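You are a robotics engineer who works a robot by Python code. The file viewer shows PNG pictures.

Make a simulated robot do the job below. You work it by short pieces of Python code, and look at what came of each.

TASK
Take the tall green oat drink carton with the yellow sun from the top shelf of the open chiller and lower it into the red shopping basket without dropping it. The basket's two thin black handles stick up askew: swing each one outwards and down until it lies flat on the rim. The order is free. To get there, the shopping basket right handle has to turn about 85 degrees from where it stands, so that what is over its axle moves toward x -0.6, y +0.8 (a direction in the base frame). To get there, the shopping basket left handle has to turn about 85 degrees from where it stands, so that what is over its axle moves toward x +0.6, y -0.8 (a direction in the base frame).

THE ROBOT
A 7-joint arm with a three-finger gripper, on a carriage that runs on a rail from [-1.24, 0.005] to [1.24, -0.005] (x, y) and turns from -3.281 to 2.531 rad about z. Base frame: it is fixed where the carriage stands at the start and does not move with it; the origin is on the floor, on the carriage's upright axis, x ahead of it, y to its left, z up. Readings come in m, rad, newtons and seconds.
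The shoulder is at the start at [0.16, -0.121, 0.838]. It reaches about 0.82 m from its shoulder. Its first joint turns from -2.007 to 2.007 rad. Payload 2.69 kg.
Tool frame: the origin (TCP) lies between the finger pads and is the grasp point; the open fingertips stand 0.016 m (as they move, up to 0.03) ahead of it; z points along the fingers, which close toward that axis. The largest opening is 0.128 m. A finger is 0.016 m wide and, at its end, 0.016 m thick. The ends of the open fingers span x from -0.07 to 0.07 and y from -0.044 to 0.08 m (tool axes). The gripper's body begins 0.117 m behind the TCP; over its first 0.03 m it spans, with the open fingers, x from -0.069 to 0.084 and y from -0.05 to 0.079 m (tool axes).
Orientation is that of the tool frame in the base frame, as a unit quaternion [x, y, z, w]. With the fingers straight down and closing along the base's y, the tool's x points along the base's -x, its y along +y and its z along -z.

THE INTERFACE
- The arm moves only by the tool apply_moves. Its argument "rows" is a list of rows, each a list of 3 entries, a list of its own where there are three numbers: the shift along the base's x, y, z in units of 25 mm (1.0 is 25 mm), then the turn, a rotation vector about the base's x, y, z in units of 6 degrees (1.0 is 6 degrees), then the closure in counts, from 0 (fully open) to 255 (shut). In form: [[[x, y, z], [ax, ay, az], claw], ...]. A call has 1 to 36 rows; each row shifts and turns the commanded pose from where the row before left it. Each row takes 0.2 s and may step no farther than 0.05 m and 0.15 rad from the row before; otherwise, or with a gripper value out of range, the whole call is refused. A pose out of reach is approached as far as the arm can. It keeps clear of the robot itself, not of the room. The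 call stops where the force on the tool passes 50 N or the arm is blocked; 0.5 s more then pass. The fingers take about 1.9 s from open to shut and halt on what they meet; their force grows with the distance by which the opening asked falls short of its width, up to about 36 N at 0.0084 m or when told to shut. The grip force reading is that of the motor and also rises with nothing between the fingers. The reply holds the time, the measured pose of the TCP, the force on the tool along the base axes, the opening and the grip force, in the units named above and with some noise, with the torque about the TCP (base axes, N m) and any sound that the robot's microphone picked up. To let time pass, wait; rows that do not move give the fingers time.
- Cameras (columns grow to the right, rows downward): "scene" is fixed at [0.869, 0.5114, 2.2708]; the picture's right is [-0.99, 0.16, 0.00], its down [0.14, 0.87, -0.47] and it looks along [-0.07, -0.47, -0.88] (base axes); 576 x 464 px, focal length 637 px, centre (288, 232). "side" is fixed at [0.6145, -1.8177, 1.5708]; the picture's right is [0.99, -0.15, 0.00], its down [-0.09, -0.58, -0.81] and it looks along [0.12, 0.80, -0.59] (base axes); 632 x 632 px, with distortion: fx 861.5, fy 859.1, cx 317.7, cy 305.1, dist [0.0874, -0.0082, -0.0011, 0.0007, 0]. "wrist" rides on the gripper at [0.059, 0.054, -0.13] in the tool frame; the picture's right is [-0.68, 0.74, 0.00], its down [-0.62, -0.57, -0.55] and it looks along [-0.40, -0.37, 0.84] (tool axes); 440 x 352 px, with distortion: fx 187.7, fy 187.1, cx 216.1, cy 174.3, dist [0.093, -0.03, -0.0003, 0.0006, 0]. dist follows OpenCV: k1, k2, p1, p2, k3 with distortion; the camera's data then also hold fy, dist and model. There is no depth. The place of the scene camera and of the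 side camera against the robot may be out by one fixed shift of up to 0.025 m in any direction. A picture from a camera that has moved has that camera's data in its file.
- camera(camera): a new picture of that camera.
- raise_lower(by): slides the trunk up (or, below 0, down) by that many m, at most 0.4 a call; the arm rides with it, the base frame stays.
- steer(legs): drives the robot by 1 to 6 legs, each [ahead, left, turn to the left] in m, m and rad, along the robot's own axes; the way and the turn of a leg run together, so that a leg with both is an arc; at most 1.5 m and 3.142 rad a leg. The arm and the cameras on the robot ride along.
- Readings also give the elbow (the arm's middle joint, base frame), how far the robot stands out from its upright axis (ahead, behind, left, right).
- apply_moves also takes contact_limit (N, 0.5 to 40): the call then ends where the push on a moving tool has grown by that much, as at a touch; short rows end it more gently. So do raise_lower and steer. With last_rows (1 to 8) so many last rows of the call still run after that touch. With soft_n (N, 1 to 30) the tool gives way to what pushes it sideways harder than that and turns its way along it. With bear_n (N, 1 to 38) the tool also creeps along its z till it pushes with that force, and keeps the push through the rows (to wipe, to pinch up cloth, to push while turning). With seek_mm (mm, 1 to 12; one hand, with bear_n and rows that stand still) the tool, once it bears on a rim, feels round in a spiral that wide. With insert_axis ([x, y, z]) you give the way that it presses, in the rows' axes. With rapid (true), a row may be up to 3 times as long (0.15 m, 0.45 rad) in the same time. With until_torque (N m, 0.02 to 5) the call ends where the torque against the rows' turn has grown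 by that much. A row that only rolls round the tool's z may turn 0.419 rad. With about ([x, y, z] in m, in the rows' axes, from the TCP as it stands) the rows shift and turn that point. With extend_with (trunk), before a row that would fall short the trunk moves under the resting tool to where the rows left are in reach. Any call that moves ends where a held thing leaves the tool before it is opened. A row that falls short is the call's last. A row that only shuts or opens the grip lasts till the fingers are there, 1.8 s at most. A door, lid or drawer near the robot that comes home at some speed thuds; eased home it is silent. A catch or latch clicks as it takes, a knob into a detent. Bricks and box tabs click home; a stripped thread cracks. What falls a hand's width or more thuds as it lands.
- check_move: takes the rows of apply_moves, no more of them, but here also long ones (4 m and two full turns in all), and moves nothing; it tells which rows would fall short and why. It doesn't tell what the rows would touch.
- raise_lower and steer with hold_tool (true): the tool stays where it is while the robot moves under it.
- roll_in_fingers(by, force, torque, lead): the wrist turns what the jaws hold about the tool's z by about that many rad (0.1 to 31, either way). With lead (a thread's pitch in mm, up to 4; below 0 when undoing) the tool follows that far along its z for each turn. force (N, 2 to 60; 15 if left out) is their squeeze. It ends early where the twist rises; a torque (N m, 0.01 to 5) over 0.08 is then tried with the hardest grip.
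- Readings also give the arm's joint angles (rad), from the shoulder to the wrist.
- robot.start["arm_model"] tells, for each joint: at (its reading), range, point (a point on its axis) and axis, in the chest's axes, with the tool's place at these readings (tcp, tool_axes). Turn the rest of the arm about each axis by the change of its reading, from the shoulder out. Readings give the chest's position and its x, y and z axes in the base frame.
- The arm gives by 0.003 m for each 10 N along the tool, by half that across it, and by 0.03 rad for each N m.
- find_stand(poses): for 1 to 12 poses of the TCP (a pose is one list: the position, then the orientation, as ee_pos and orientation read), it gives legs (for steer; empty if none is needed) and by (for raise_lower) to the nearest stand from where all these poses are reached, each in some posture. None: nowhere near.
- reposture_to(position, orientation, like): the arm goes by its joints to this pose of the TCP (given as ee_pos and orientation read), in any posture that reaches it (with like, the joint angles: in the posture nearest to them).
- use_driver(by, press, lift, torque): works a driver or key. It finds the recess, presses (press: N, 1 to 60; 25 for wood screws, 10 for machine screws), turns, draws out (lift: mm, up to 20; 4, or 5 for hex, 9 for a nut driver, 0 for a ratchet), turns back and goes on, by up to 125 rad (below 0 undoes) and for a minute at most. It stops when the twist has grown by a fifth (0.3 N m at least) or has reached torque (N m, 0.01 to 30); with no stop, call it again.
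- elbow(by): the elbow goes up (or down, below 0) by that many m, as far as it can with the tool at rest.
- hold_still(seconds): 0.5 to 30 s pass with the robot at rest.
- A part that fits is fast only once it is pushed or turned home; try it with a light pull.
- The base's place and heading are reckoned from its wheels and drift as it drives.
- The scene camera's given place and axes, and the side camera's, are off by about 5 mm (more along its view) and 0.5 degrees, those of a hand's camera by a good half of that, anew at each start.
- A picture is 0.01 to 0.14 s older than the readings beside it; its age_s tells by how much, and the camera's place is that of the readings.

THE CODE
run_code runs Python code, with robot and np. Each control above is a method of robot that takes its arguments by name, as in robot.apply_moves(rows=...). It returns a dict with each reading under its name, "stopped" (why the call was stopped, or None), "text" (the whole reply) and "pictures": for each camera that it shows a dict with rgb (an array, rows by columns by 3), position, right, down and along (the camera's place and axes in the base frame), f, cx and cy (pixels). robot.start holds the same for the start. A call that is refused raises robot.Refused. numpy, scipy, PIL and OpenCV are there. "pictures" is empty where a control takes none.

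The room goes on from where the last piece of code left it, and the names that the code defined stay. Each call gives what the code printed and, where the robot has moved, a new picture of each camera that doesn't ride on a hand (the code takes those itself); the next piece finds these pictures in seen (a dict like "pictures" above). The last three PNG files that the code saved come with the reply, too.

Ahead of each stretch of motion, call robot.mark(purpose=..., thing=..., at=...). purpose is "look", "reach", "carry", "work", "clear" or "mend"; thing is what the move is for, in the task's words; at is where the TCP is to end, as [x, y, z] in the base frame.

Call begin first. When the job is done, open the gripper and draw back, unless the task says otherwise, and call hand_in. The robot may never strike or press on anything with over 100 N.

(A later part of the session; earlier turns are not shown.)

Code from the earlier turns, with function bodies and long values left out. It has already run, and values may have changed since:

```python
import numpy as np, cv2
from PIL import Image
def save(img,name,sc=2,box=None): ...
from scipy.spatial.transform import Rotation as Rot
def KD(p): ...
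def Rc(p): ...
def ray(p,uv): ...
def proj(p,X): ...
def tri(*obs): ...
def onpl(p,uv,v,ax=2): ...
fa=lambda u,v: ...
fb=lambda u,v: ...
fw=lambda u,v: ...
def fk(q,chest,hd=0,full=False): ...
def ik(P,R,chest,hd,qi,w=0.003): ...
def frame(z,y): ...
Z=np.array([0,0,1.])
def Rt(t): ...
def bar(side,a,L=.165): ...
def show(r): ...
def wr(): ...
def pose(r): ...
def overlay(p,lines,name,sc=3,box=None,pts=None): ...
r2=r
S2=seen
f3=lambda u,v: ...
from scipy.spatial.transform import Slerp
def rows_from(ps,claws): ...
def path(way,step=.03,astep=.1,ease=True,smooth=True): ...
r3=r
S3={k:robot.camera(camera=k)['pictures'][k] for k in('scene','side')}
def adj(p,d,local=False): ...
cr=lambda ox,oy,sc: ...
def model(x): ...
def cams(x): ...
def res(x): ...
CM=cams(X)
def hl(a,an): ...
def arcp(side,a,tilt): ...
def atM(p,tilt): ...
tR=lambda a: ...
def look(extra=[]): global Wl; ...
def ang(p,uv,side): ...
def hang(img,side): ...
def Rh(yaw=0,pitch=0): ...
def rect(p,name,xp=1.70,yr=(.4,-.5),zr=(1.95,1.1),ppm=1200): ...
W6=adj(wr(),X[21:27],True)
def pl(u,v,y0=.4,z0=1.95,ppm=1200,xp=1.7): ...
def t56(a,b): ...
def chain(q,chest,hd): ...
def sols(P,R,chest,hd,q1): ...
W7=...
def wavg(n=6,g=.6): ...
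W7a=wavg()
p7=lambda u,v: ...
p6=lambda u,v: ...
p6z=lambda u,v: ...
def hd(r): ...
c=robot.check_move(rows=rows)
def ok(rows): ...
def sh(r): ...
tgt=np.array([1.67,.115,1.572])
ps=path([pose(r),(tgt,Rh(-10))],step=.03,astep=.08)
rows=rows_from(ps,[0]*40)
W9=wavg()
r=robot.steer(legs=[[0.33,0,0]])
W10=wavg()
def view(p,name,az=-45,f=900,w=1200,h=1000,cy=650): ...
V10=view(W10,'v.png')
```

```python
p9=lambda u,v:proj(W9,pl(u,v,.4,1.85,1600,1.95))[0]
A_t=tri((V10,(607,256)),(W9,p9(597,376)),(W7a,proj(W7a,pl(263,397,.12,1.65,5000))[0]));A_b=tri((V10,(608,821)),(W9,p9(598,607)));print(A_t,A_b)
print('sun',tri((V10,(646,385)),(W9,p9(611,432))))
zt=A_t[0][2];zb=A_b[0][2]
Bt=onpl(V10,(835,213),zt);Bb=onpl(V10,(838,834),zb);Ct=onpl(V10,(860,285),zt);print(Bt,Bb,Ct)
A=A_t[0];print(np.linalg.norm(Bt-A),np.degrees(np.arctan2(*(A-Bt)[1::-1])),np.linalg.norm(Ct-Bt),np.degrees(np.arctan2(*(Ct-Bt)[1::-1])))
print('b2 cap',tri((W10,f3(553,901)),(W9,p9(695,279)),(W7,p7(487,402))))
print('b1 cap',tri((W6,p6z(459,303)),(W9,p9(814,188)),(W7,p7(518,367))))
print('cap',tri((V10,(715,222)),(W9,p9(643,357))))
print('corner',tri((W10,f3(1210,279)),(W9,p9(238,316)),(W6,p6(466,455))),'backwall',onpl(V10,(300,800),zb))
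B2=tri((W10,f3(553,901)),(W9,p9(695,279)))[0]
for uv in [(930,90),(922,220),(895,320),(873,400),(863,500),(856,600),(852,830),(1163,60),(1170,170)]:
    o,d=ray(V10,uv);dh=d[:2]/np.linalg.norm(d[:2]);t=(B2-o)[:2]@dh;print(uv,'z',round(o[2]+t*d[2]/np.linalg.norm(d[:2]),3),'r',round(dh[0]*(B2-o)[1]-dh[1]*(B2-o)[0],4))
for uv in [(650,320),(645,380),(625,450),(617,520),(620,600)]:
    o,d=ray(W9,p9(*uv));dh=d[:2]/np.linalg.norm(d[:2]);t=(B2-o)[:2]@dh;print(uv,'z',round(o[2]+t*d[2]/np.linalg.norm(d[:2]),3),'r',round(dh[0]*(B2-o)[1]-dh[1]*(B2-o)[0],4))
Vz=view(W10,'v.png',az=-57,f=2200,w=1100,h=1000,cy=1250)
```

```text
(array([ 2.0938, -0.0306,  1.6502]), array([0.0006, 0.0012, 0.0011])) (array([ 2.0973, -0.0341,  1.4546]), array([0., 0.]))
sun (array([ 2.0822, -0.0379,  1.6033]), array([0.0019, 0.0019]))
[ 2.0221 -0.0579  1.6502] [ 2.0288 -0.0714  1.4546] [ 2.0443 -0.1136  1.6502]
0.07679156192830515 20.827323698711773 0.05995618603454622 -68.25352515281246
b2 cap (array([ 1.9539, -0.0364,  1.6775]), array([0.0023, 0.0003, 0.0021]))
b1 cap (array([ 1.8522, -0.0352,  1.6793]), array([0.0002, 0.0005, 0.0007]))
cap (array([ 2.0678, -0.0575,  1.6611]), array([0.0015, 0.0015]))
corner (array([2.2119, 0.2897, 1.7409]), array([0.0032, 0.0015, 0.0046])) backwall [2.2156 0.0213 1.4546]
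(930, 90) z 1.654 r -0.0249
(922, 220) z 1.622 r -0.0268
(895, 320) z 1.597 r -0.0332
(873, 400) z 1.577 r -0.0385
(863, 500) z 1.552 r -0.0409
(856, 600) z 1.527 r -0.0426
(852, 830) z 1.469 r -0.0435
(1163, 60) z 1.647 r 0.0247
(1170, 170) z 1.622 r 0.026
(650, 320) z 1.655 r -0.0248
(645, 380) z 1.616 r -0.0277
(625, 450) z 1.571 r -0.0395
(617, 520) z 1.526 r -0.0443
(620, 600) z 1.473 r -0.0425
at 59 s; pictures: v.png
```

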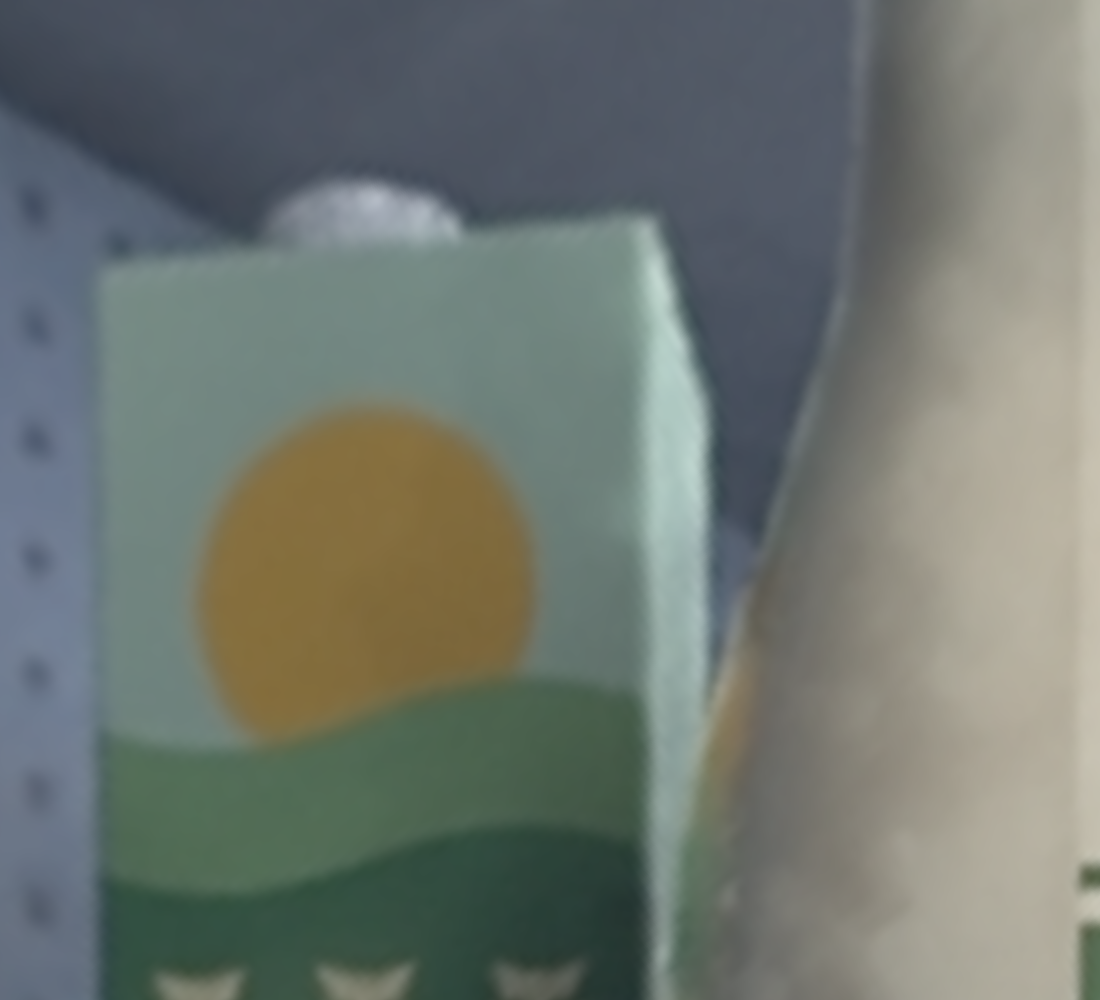

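```python
def circ(p,c,rad): 
    a=np.linspace(0,2*np.pi,25);return [c+rad*(np.cos(t)*p['right']+np.sin(t)*p['down']) for t in a]
for nm,rr,S,box in[('a.png',r3,S3,(340,140,500,400)),('b.png',r2,S2,(360,60,530,280))]:
    cam=dict(CM['sd']);cam['rgb']=S['side']['rgb'];ch=chain(np.array(rr['joint angles']),rr['chest position'],hd(rr))
    overlay(cam,[list(ch[:4])+[np.array(rr['ee_pos'])],circ(cam,ch[3],.05),circ(cam,ch[3],.07),circ(cam,ch[1],.05)],nm,4,box)
Acar=np.array([2.0945,-.0315,0]);Bcar=np.array([2.023,-.059,0]);B2=np.array([1.953,-.036,0]);B1=np.array([1.852,-.035,0])
def at(ref,yaw,y,z,h,pitch=0):
    R=Rh(yaw,pitch);R0=Rh(yaw);P=ref+R0[:,1]*y+R0[:,2]*z;P[2]=h;return P,R
H=1.556
pre=at(B2,-35,.10,.015,H);push=at(B2,-35,.061,.015,H);ent=at(Acar,-60,-.058,-.035,H);gr=at(Acar,-60,-.058,.01,H)
print(pre[0],push[0],ent[0],gr[0])
for ch,h_ in[(r['chest position'],0),([1.24,-.005,1.372],0),([1.226,-.005,1.372],0)]:
    q=np.array(r['joint angles'])
    for P,R in(pre,push,ent,gr):
        q,e=ik(P,R,ch,h_,q);c=chain(q,ch,h_);print(q.round(2),round(e,4),c[1],c[3],np.linalg.norm(c[3]-c[0]).round(3))
ps=path([pose(r),pre,push,ent,gr],step=.02,astep=.06,smooth=False);ok(rows_from(ps,[0]*40));print(len(ps))
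```

```text
[2.0226 0.0373 1.556 ] [2.0003 0.0054 1.556 ] [ 2.0268 -0.0302  1.556 ] [ 2.0493 -0.0692  1.556 ]
[-1.29  1.17  0.83  0.67  1.87 -0.84 -1.45] 0.0001 [1.5646 0.1721 1.5047] [1.7932 0.1979 1.556 ] 0.515
[-1.42  1.38  0.79  0.75  1.81 -0.75 -1.43] 0.0 [1.5393 0.1581 1.5135] [1.771  0.1661 1.556 ] 0.51
[-0.41  0.08  1.02  0.29  2.12 -1.64 -1.35] 0.0033 [1.6789 0.1415 1.4586] [1.883  0.2106 1.5541] 0.525
[-0.28  0.    1.03  0.27  2.1  -1.56 -1.39] 0.0094 [1.6914 0.1102 1.4547] [1.8985 0.1689 1.5507] 0.525
[-1.47  1.37  0.89  0.69  1.77 -0.82 -1.33] 0.0001 [1.5607 0.1752 1.5247] [1.7933 0.198  1.556 ] 0.513
[-1.6   1.57  0.86  0.75  1.7  -0.75 -1.3 ] 0.0 [1.5366 0.1592 1.5318] [1.771  0.1661 1.556 ] 0.51
[-0.82  0.61  1.03  0.41  2.05 -1.49 -1.28] 0.0004 [1.6649 0.1651 1.4905] [1.8864 0.2122 1.5558] 0.524
[-0.65  0.47  1.04  0.37  2.04 -1.45 -1.32] 0.0001 [1.6875 0.135  1.4859] [1.9092 0.1734 1.556 ] 0.524
[-1.39  1.29  0.91  0.67  1.78 -0.83 -1.35] 0.0001 [1.5613 0.1745 1.5214] [1.7933 0.1979 1.556 ] 0.515
[-1.52  1.49  0.88  0.73  1.72 -0.75 -1.32] 0.0 [1.537  0.1592 1.5286] [1.771  0.1661 1.556 ] 0.512
[-0.66  0.41  1.05  0.36  2.07 -1.54 -1.28] 0.0006 [1.6684 0.157  1.4841] [1.8862 0.2121 1.5557] 0.525
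[-0.38  0.13  1.08  0.29  2.08 -1.55 -1.32] 0.0004 [1.6937 0.1189 1.4761] [1.9088 0.1732 1.5558] 0.525
would fall short: row 18, 20 (row 18: the arm is stretched; short by 0.004 m and 0.017 rad; no clear posture reaches the last pose from here; it does with the tool turned by [0.0, 0.0, 0.262] rad about the base axes; with extend_with the robot looks for a place from which the rows are in reach)
22
at 59 s; pictures: scene, side, a.png, b.png
```

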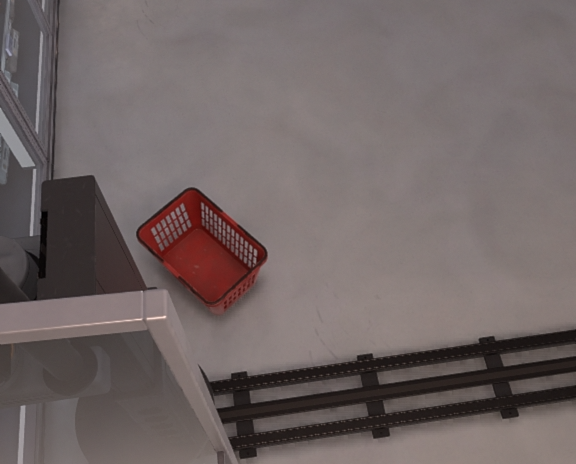

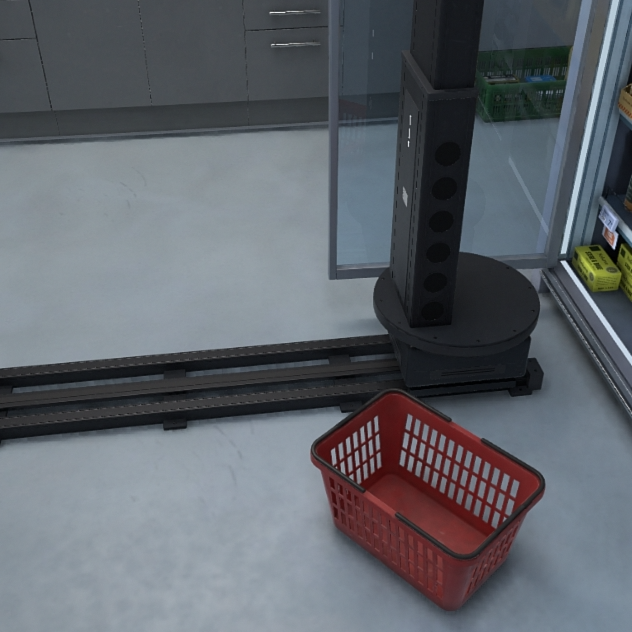

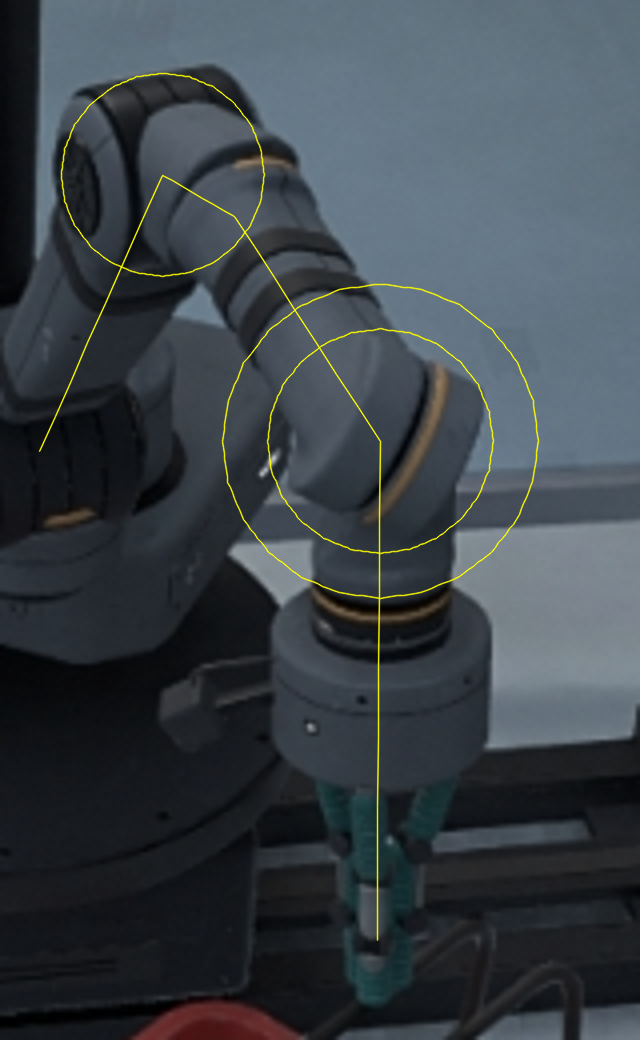

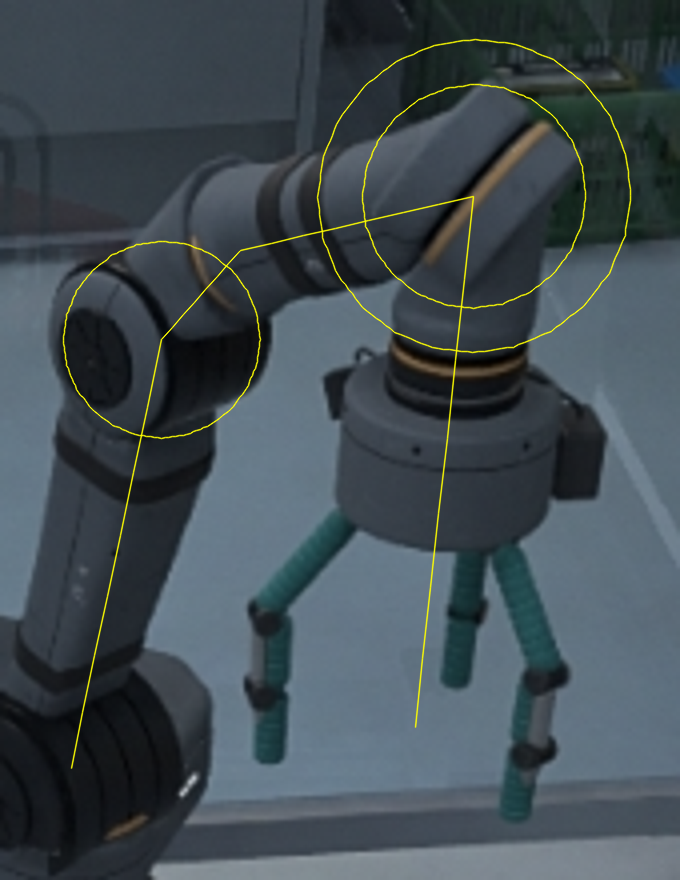

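```python
H=1.552;PI=14
pre=at(B2,-35,.102,.015,H,PI);push=at(B2,-35,.061,.015,H,PI);ent=at(Acar,-55,-.059,-.035,H+.004,PI);gr=at(Acar,-55,-.059,.01,H,PI)
robot.mark(purpose='reach',thing='tall green oat drink carton',at=pre[0].tolist())
r=robot.steer(legs=[[0.013,0,0]]);sh(r);print(r['chest position'],r['robot x, y, heading'])
r=robot.raise_lower(by=.035);sh(r);print(r['chest position'],r['trunk travel left (down, up)'])
ps=path([pose(r),pre,push,ent,gr],step=.02,astep=.06,smooth=False);ok(rows_from(ps,[0]*40));print(len(ps))
q=np.array(r['joint angles'])
for P,R in(pre,push,ent,gr):
    q,e=ik(P,R,r['chest position'],hd(r),q);c=chain(q,r['chest position'],hd(r));print(q.round(2),round(e,4),c[1],c[3],np.linalg.norm(c[3]-c[0]).round(3))
```

```text
None ['t: 60.4', 'ee_pos: [2.0119, 0.1144, 1.5708]', 'orientation: [0.061, 0.707, -0.061, 0.702]', 'ft_force: [0.0, -0.4, -1.2]', 'wrist_torque: [-0.04, -0.01, -0.01]', 'width: 0.1282', 'grip_force: 0.1', 'joint angles: [-1.595, 1.571, 0.681, 0.885, 1.684, -0.23, -1.569]', 'elbow: [1.5027, 0.156, 1.5385]']
[1.2395, -0.004, 1.3362] [1.2372, -0.0032, 0.003]
None ['t: 61.5', 'ee_pos: [2.0106, 0.1146, 1.6059]', 'orientation: [0.061, 0.707, -0.061, 0.702]', 'ft_force: [1.0, 0.7, 0.7]', 'wrist_torque: [-0.02, -0.03, 0.02]', 'width: 0.1282', 'grip_force: 0.0', 'joint angles: [-1.59, 1.566, 0.677, 0.892, 1.672, -0.23, -1.557]', 'elbow: [1.5025, 0.1571, 1.5713]']
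[1.2367, -0.004, 1.3707] [-0.988, 0.002]
every row is in reach
22
[-1.15  1.02  0.71  0.78  2.25 -0.93 -1.69] 0.0002 [1.5735 0.1661 1.5654] [1.8011 0.1948 1.6196] 0.508
[-1.25  1.22  0.64  0.91  2.2  -0.81 -1.7 ] 0.0 [1.5457 0.1527 1.5796] [1.7778 0.1613 1.6198] 0.499
[-0.65  0.44  0.87  0.44  2.36 -1.5  -1.51] 0.0004 [1.6585 0.1413 1.5289] [1.8698 0.1857 1.6235] 0.523
[-0.36  0.14  0.94  0.31  2.39 -1.53 -1.55] 0.0004 [1.6904 0.1043 1.5124] [1.8956 0.1489 1.6195] 0.525
at 62 s; pictures: scene, side
```

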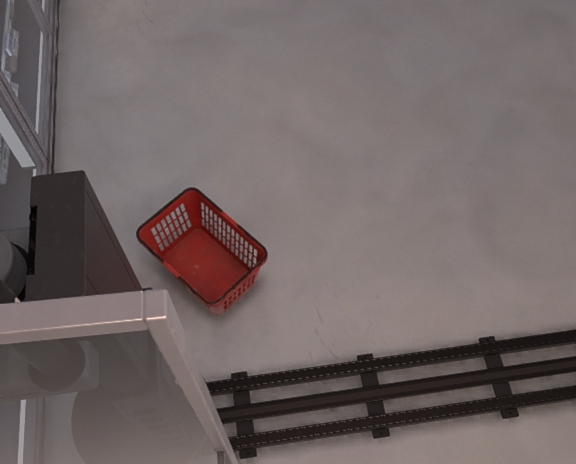

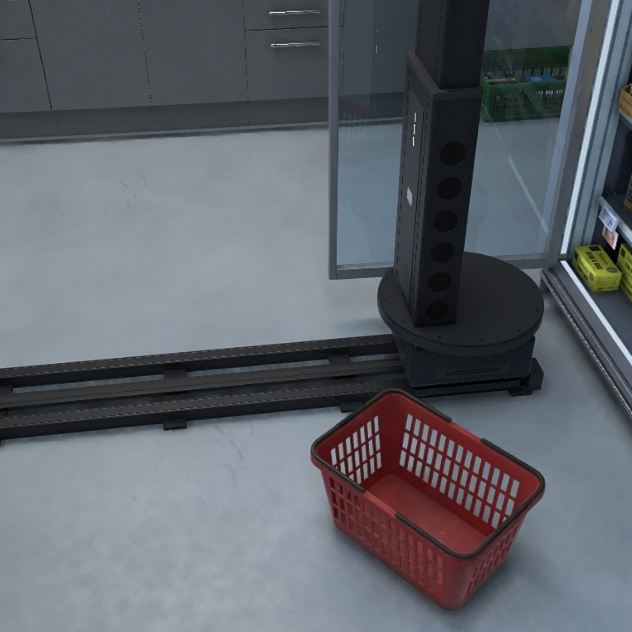

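```python
PI=13
pre=at(B2,-34,.101,.02,H,PI)
ps=path([pose(r),pre],step=.018,astep=.07);rows=rows_from(ps,[0]*40)
if ok(rows):
    robot.mark(purpose='reach',thing='tall green oat drink carton',at=pre[0].tolist())
    r=robot.apply_moves(rows=rows);sh(r);cmd=ps[-1]
print(chain(np.array(r['joint angles']),r['chest position'],hd(r)))
W11=wavg()
def cbox(A,B,d=.06,z0=1.454,z1=1.65):
    e=(A-B)/np.linalg.norm(A-B);n=np.cross(e,Z);c=[A,B,B+n*d,A+n*d]
    return [[p+Z*z for p in c+[A]] for z in(z0,z1)]+[[p+Z*z0,p+Z*z1] for p in c]
def bott(c): return [[np.array([c[0]+rr*np.cos(t),c[1]+rr*np.sin(t),z]) for t in np.linspace(0,2*np.pi,25)] for z,rr in[(1.47,.0435),(1.527,.0435),(1.577,.0385),(1.622,.0265)]]
V11=view(W11,None,az=-60,f=700,cy=480);overlay(V11,cbox(Acar,Bcar)+bott(B2),'v.png',1);save(W11['rgb'],'w.png',3)
```

```text
every row is in reach
None ['t: 63.8', 'ee_pos: [2.0263, 0.0361, 1.5524]', 'orientation: [0.23, 0.749, -0.181, 0.594]', 'ft_force: [-0.3, 0.1, -0.7]', 'wrist_torque: [-0.01, 0.04, 0.01]', 'width: 0.1282', 'grip_force: 0.1', 'joint angles: [-1.103, 0.983, 0.656, 0.895, 2.164, -0.874, -1.623]', 'elbow: [1.5712, 0.1599, 1.5773]']
[[1.3671 0.1358 1.3707]
 [1.5686 0.1602 1.5768]
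 [1.642  0.169  1.6134]
 [1.7993 0.188  1.6165]
 [1.7993 0.1879 1.6164]]
at 64 s; pictures: scene, side, v.png, w.png
```

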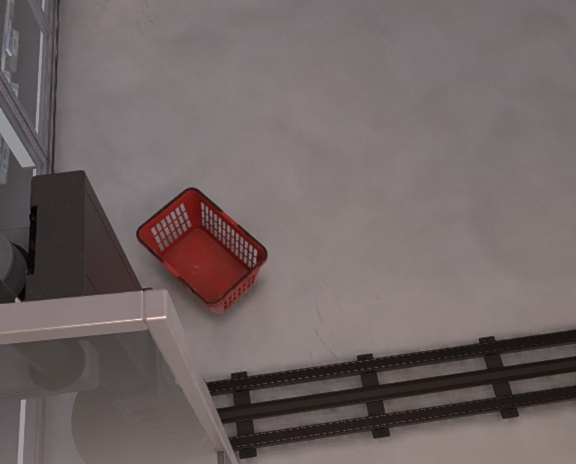

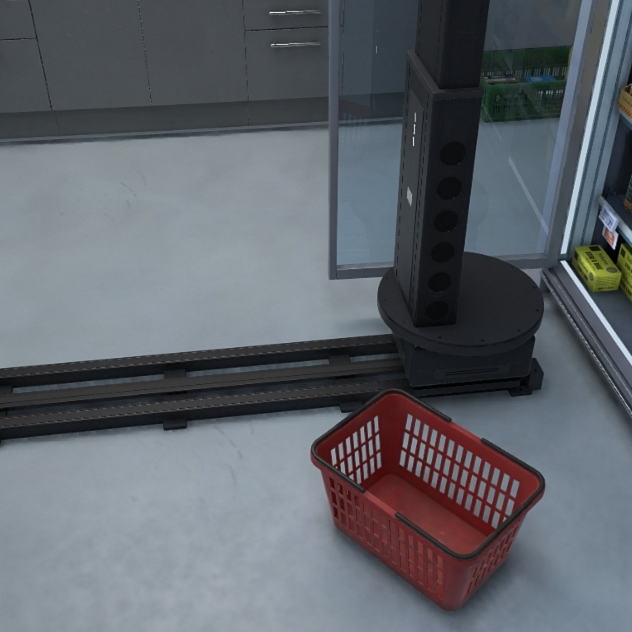

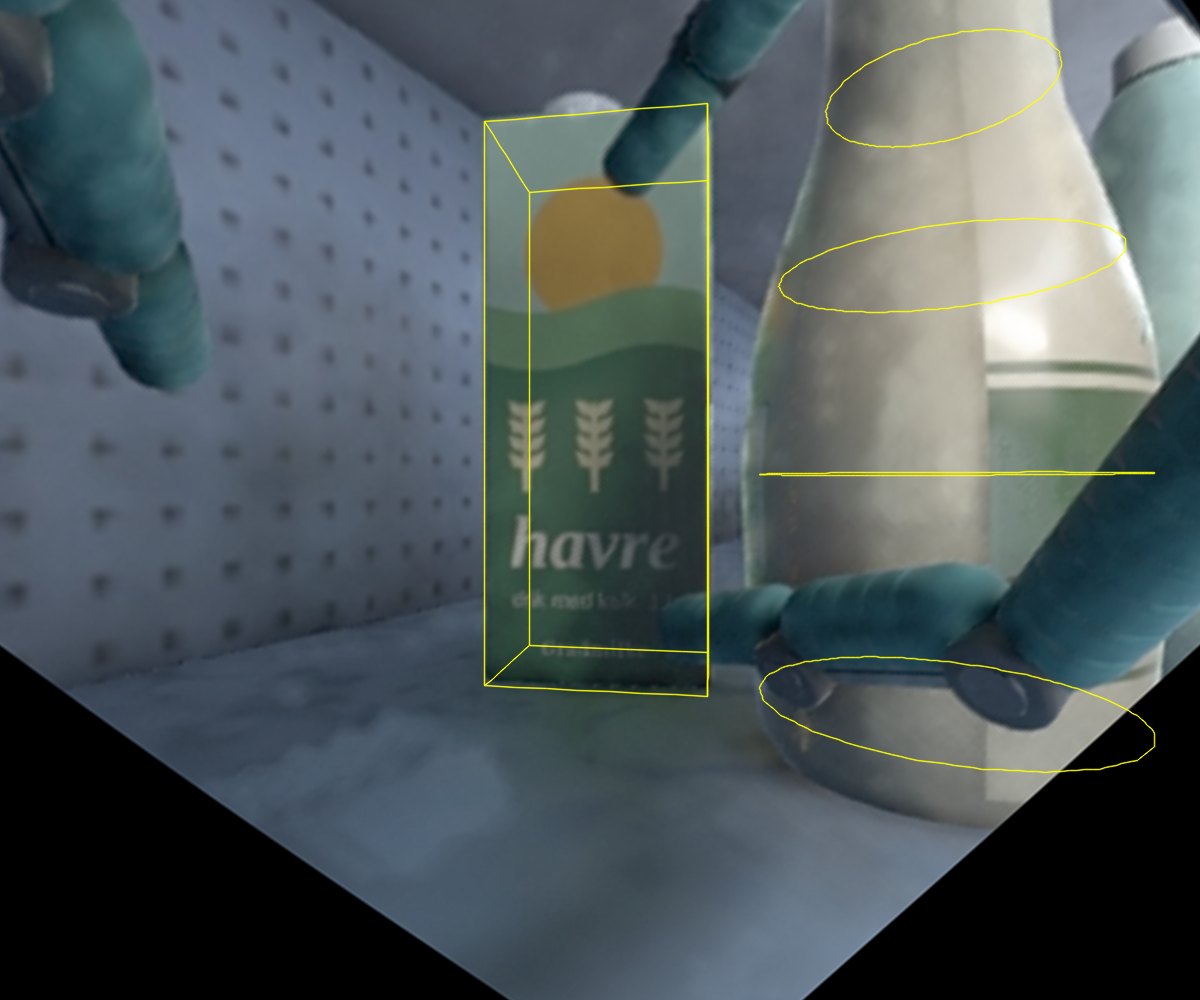

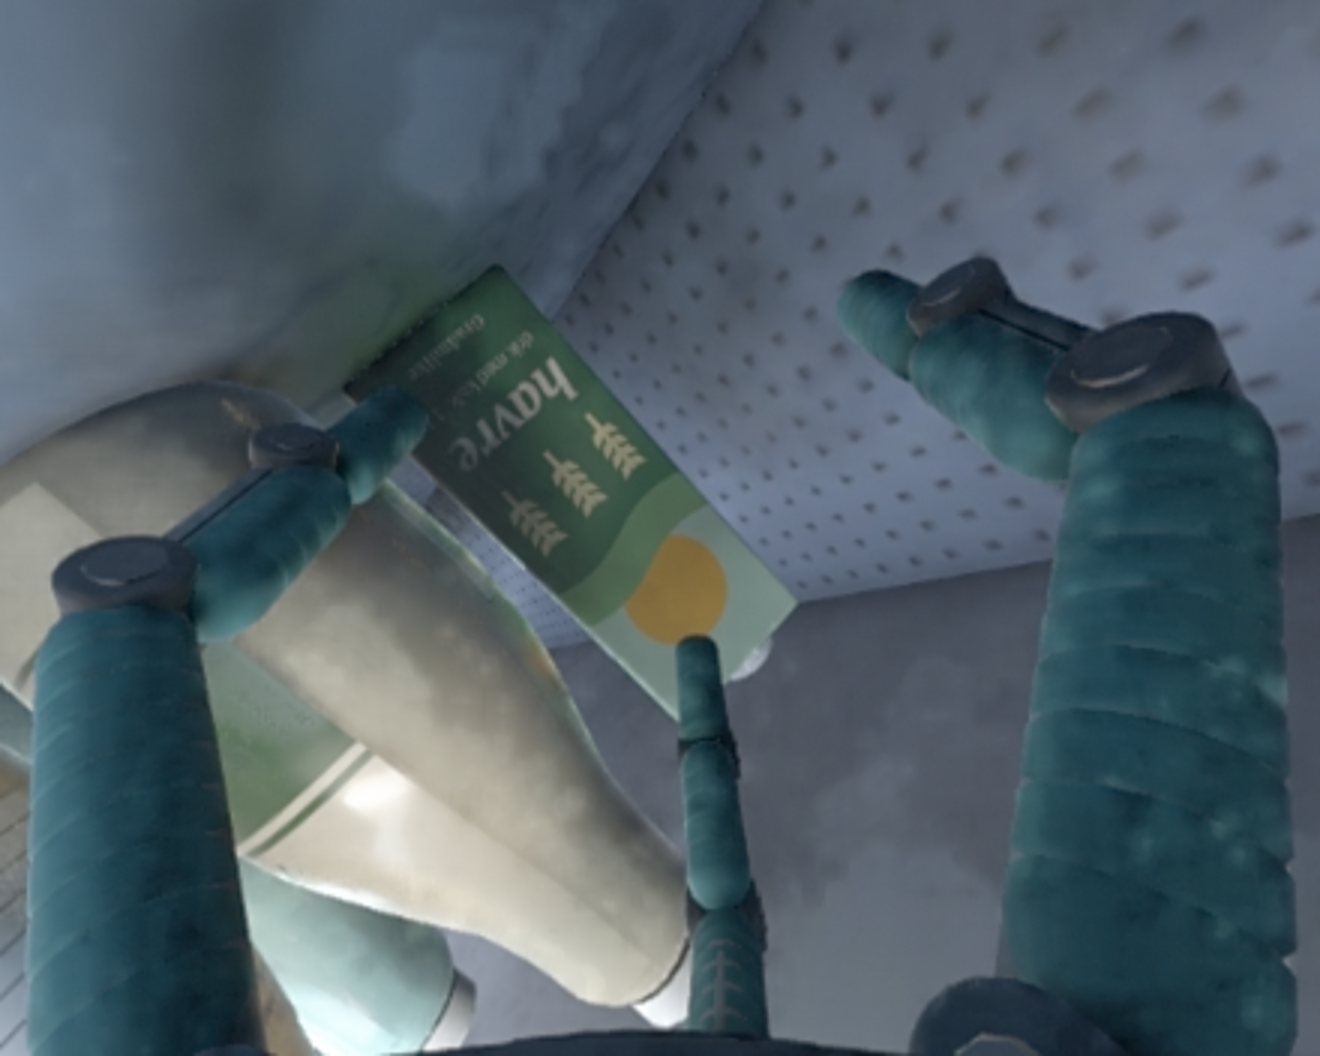

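```python
def lin(a,b,n): 
    u=np.linspace(0,1,n+1);return list(zip(a[0]+u[:,None]*(b[0]-a[0]),Slerp([0,1],Rot.from_matrix([a[1],b[1]]))(u).as_matrix()))
p1=at(B2,-34,.082,.02,H,PI)
robot.mark(purpose='work',thing='oat bottle in front of the carton',at=at(B2,-34,.058,.02,H,PI)[0].tolist())
ps=lin(cmd,p1,5);rows=rows_from(ps,[0]*40)
if ok(rows):
    r=robot.apply_moves(rows=rows,contact_limit=10);sh(r);cmd=ps[-1]
W12=wavg();V12=view(W12,None,az=-60,f=700,cy=480);overlay(V12,cbox(Acar,Bcar)+bott(B2),'v.png',1)
```

```text
every row is in reach
None ['t: 65.3', 'ee_pos: [2.0149, 0.0205, 1.5522]', 'orientation: [0.231, 0.749, -0.18, 0.595]', 'ft_force: [0.6, 1.8, 0.0]', 'wrist_torque: [0.16, -0.01, -0.06]', 'width: 0.1282', 'grip_force: 0.1', 'joint angles: [-1.187, 1.112, 0.644, 0.92, 2.154, -0.817, -1.644]', 'elbow: [1.5567, 0.158, 1.58]']
at 65 s; pictures: scene, side, v.png
```

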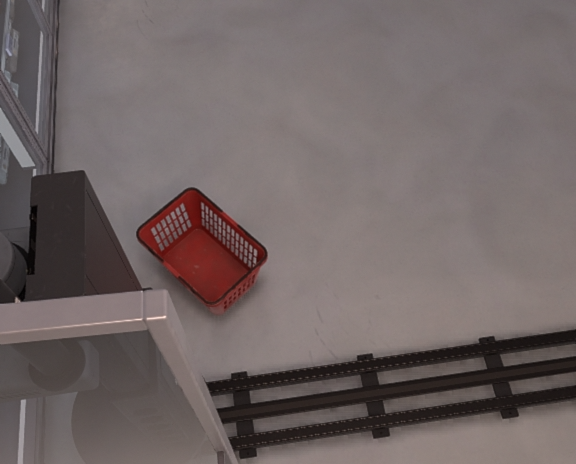

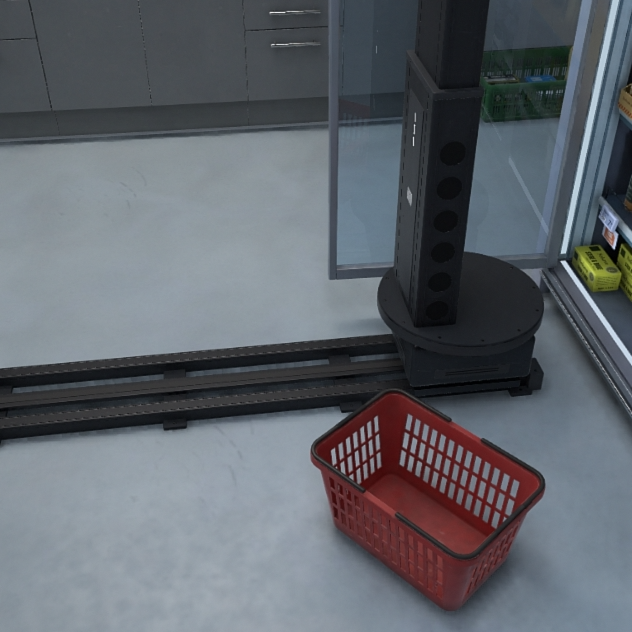

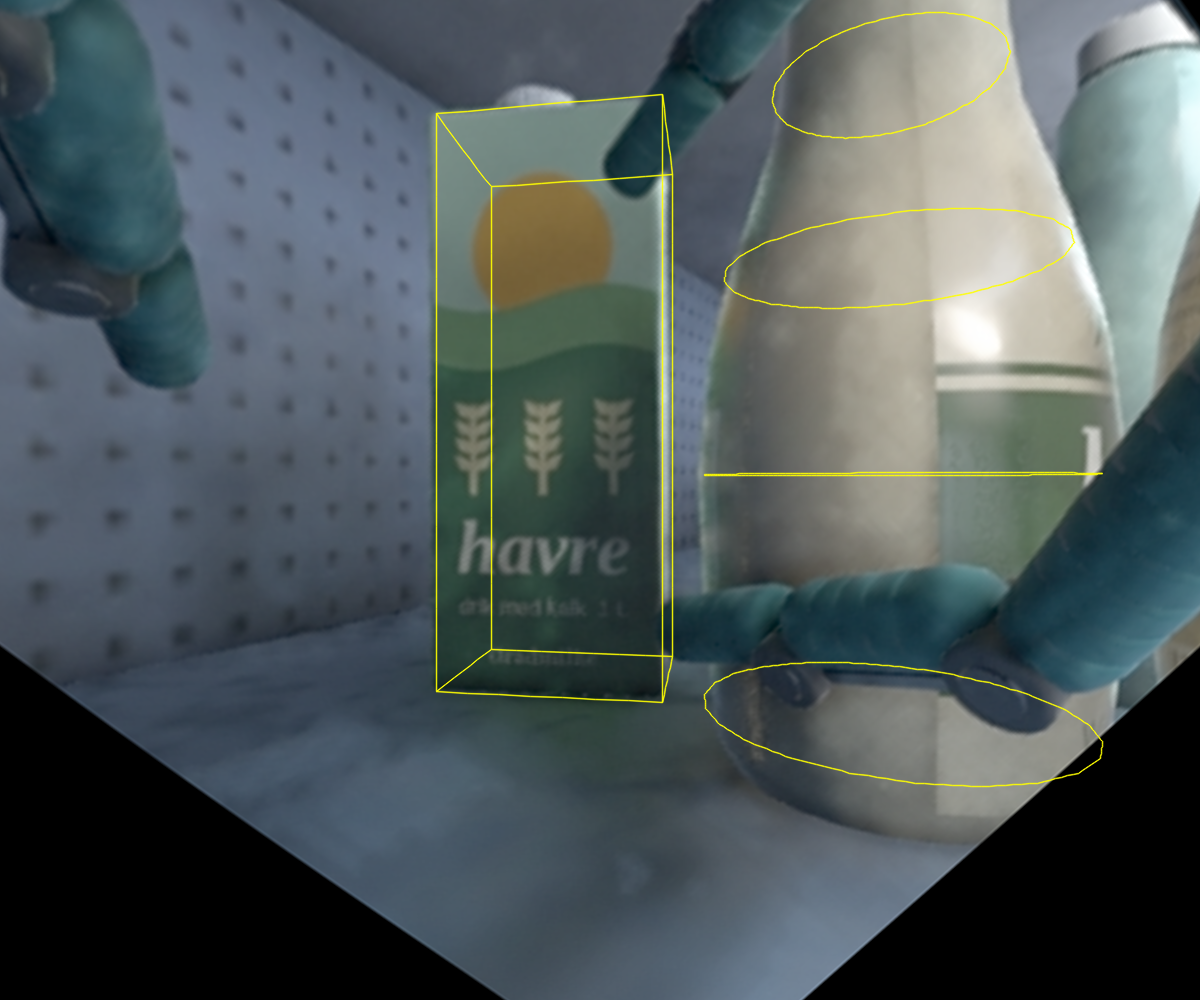

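```python
def bpos(Vv,ul,ur,rad=.0455):
    o,a=ray(Vv,(ul,Vv['cy']));_,b=ray(Vv,(ur,Vv['cy']));m=(a+b)/np.linalg.norm(a+b);return o+m*rad/np.sin(np.arccos(a@b)/2)
b0=bpos(V11,744,1168);print(b0,bpos(V12,699,1123))
p2=at(B2,-34,.057,.02,H,PI)
ps=lin(cmd,p2,6);rows=rows_from(ps,[0]*40)
if ok(rows):
    r=robot.apply_moves(rows=rows,contact_limit=8);sh(r);cmd=ps[-1]
W13=wavg();V13=view(W13,None,az=-60,f=700,cy=480);overlay(V13,cbox(Acar,Bcar)+bott(B2-.032*Rh(-34)[:,1]),'v.png',1)
```

```text
[ 1.9536 -0.0322  1.5254] [ 1.9518 -0.0356  1.5256]
every row is in reach
None ['t: 66.9', 'ee_pos: [2.0018, 0.0002, 1.5528]', 'orientation: [0.23, 0.747, -0.184, 0.596]', 'ft_force: [0.9, 2.2, 0.9]', 'wrist_torque: [0.1, -0.06, -0.07]', 'width: 0.1282', 'grip_force: 0.1', 'joint angles: [-1.232, 1.213, 0.604, 0.998, 2.103, -0.742, -1.635]', 'elbow: [1.5418, 0.1501, 1.5915]']
at 67 s; pictures: scene, side, v.png
```

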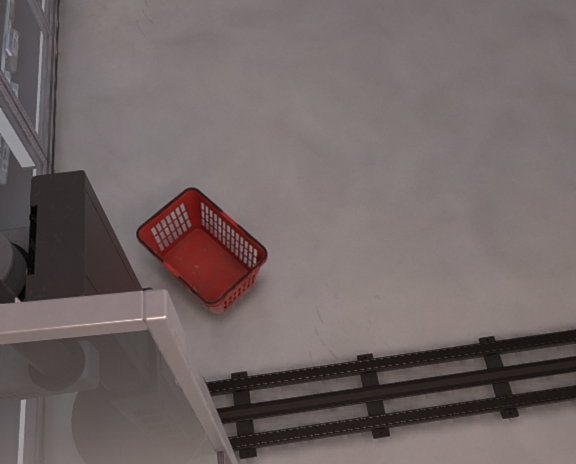

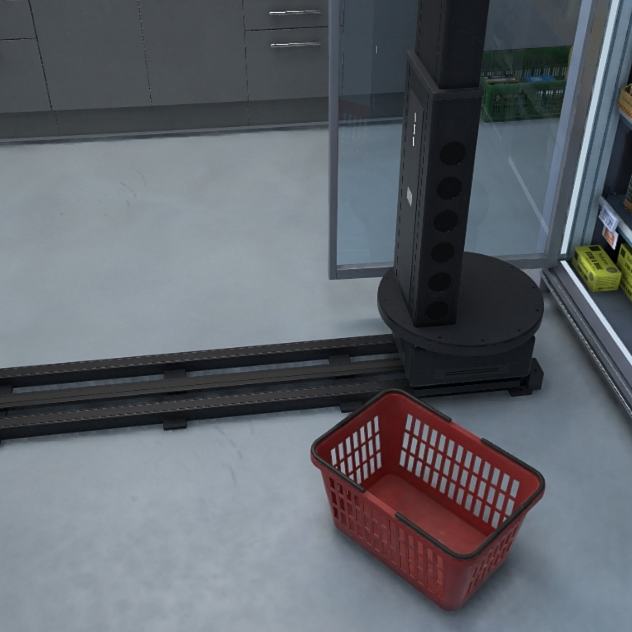

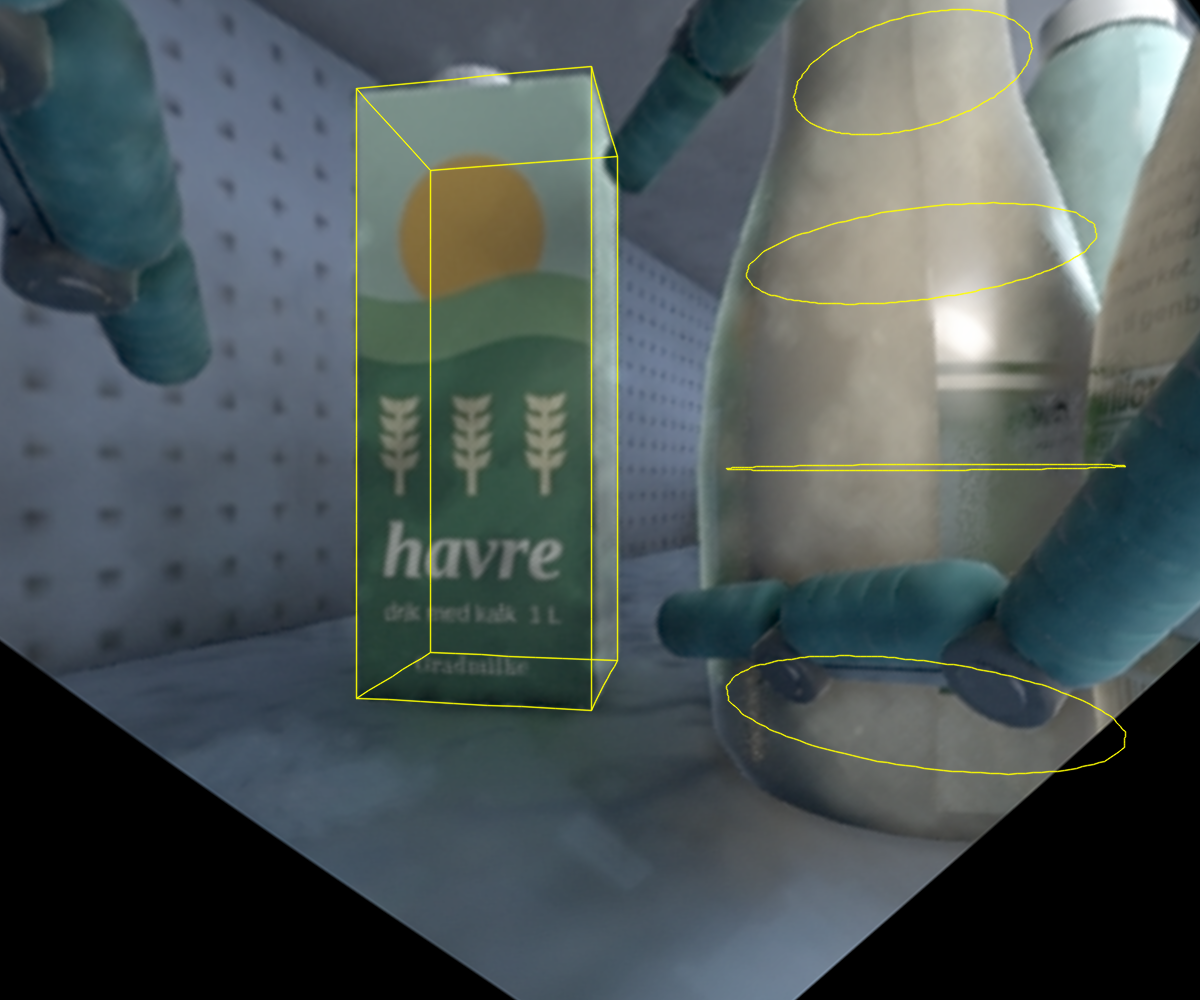

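```python
B2n=np.array([1.9385,-.0563,0])
mid=at(B2n,-44,.0845,.024,H,PI);ent=at(Acar,-54,-.057,-.03,H+.002,12.5);gr=at(Acar,-54,-.057,.011,H,12)
ps=path([cmd,mid,ent],step=.012,astep=.05);rows=rows_from(ps,[0]*40)
if ok(rows+rows_from(lin(ent,gr,5),[0]*9)):
    robot.mark(purpose='reach',thing='tall green oat drink carton',at=gr[0].tolist())
    r=robot.apply_moves(rows=rows);sh(r);cmd=ps[-1]
print(chain(np.array(r['joint angles']),r['chest position'],hd(r)))
def fing(PR,rc=.072,z1=.016): 
    P,R=PR;return [[P+R@np.array([rc*np.cos(a),rc*np.sin(a),z]) for z in(-.05,z1)] for a in np.radians([90,210,330])]
W14=wavg();V14=view(W14,None,az=-72,f=600,cy=520);overlay(V14,cbox(Acar,Bcar)+fing(gr),'v.png',1)
```

```text
every row is in reach
None ['t: 69.2', 'ee_pos: [2.0304, -0.0414, 1.5557]', 'orientation: [0.355, 0.696, -0.285, 0.556]', 'ft_force: [0.8, -0.4, -0.1]', 'wrist_torque: [-0.02, -0.03, 0.01]', 'width: 0.1282', 'grip_force: 0.1', 'joint angles: [-0.698, 0.515, 0.869, 0.476, 2.314, -1.429, -1.499]', 'elbow: [1.657, 0.1379, 1.5329]']
[[1.4171 0.0957 1.3726]
 [1.655  0.1399 1.5312]
 [1.7188 0.1517 1.582 ]
 [1.8707 0.1798 1.6175]
 [1.8707 0.1798 1.6174]]
at 69 s; pictures: scene, side, v.png
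```

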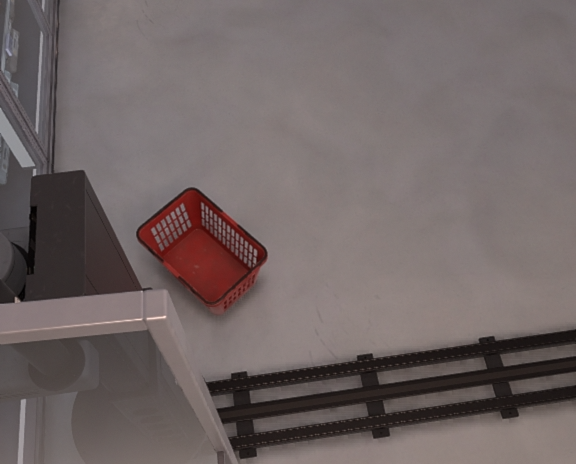

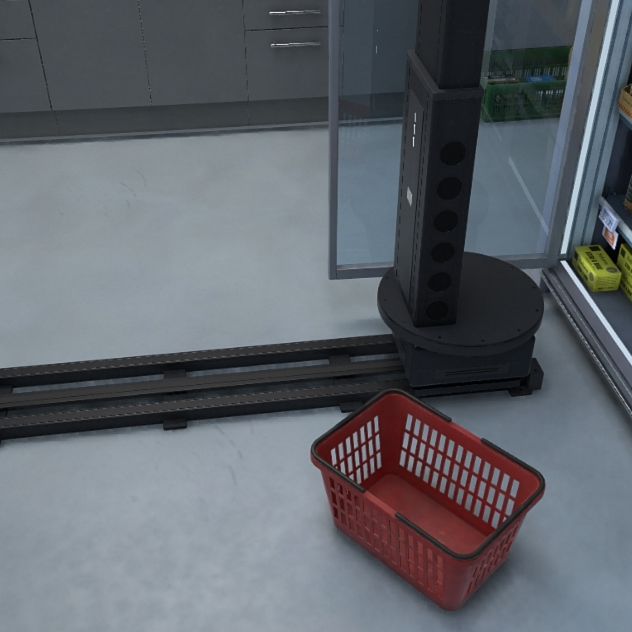

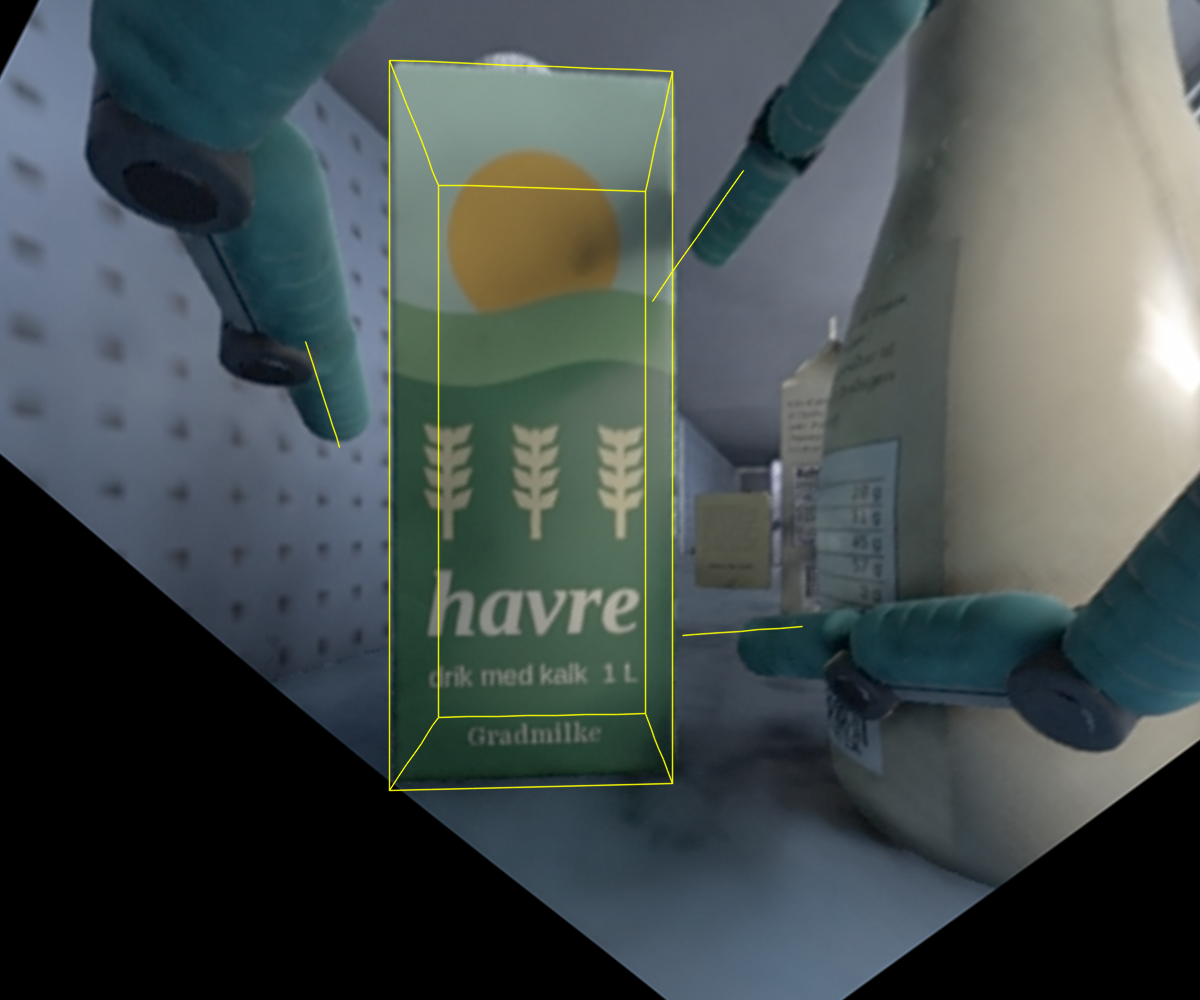

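```python
gr=at(Acar,-54,-.057,.014,H+.002,12)
ps=lin(cmd,gr,6);rows=rows_from(ps,[0]*9)
if ok(rows):
    r=robot.apply_moves(rows=rows,contact_limit=7);sh(r);cmd=ps[-1]
    print(chain(np.array(r['joint angles']),r['chest position'],hd(r)))
    W15=wavg();V15=view(W15,None,az=-75,f=500,cy=560);overlay(V15,cbox(Acar,Bcar),'v.png',1)
    if not r['stopped'] and np.linalg.norm(pose(r)[0]-gr[0])<.004:
        r=robot.apply_moves(rows=[[[0,0,0],[0,0,0],c] for c in(20,40,60,85,85)]);sh(r)
        W16=wavg();V16=view(W16,None,az=-75,f=500,cy=560);overlay(V16,cbox(Acar,Bcar),'v2.png',1)
```

```text
every row is in reach
None ['t: 71.4', 'ee_pos: [2.0552, -0.0784, 1.5554]', 'orientation: [0.356, 0.692, -0.286, 0.559]', 'ft_force: [-1.6, -0.1, -0.5]', 'wrist_torque: [0.04, -0.1, -0.07]', 'width: 0.1282', 'grip_force: 0.1', 'joint angles: [-0.466, 0.295, 0.923, 0.372, 2.328, -1.433, -1.543]', 'elbow: [1.6853, 0.1093, 1.5166]']
[[1.4371 0.0655 1.3714]
 [1.6836 0.1082 1.5167]
 [1.745  0.1188 1.5707]
 [1.8952 0.1447 1.6139]
 [1.8953 0.1447 1.6138]]
None ['t: 73.5', 'ee_pos: [2.0544, -0.0747, 1.5564]', 'orientation: [0.355, 0.691, -0.283, 0.563]', 'ft_force: [-3.6, 0.7, 1.8]', 'mean force: [-1.3, 0.57, 2.21]', 'wrist_torque: [0.19, -0.17, 0.09]', 'width: 0.1145', 'grip_force: 33.5', 'joint angles: [-0.478, 0.309, 0.922, 0.379, 2.323, -1.422, -1.541]', 'elbow: [1.6822, 0.1135, 1.5184]']
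at 73 s; pictures: scene, side, v.png, v2.png
```

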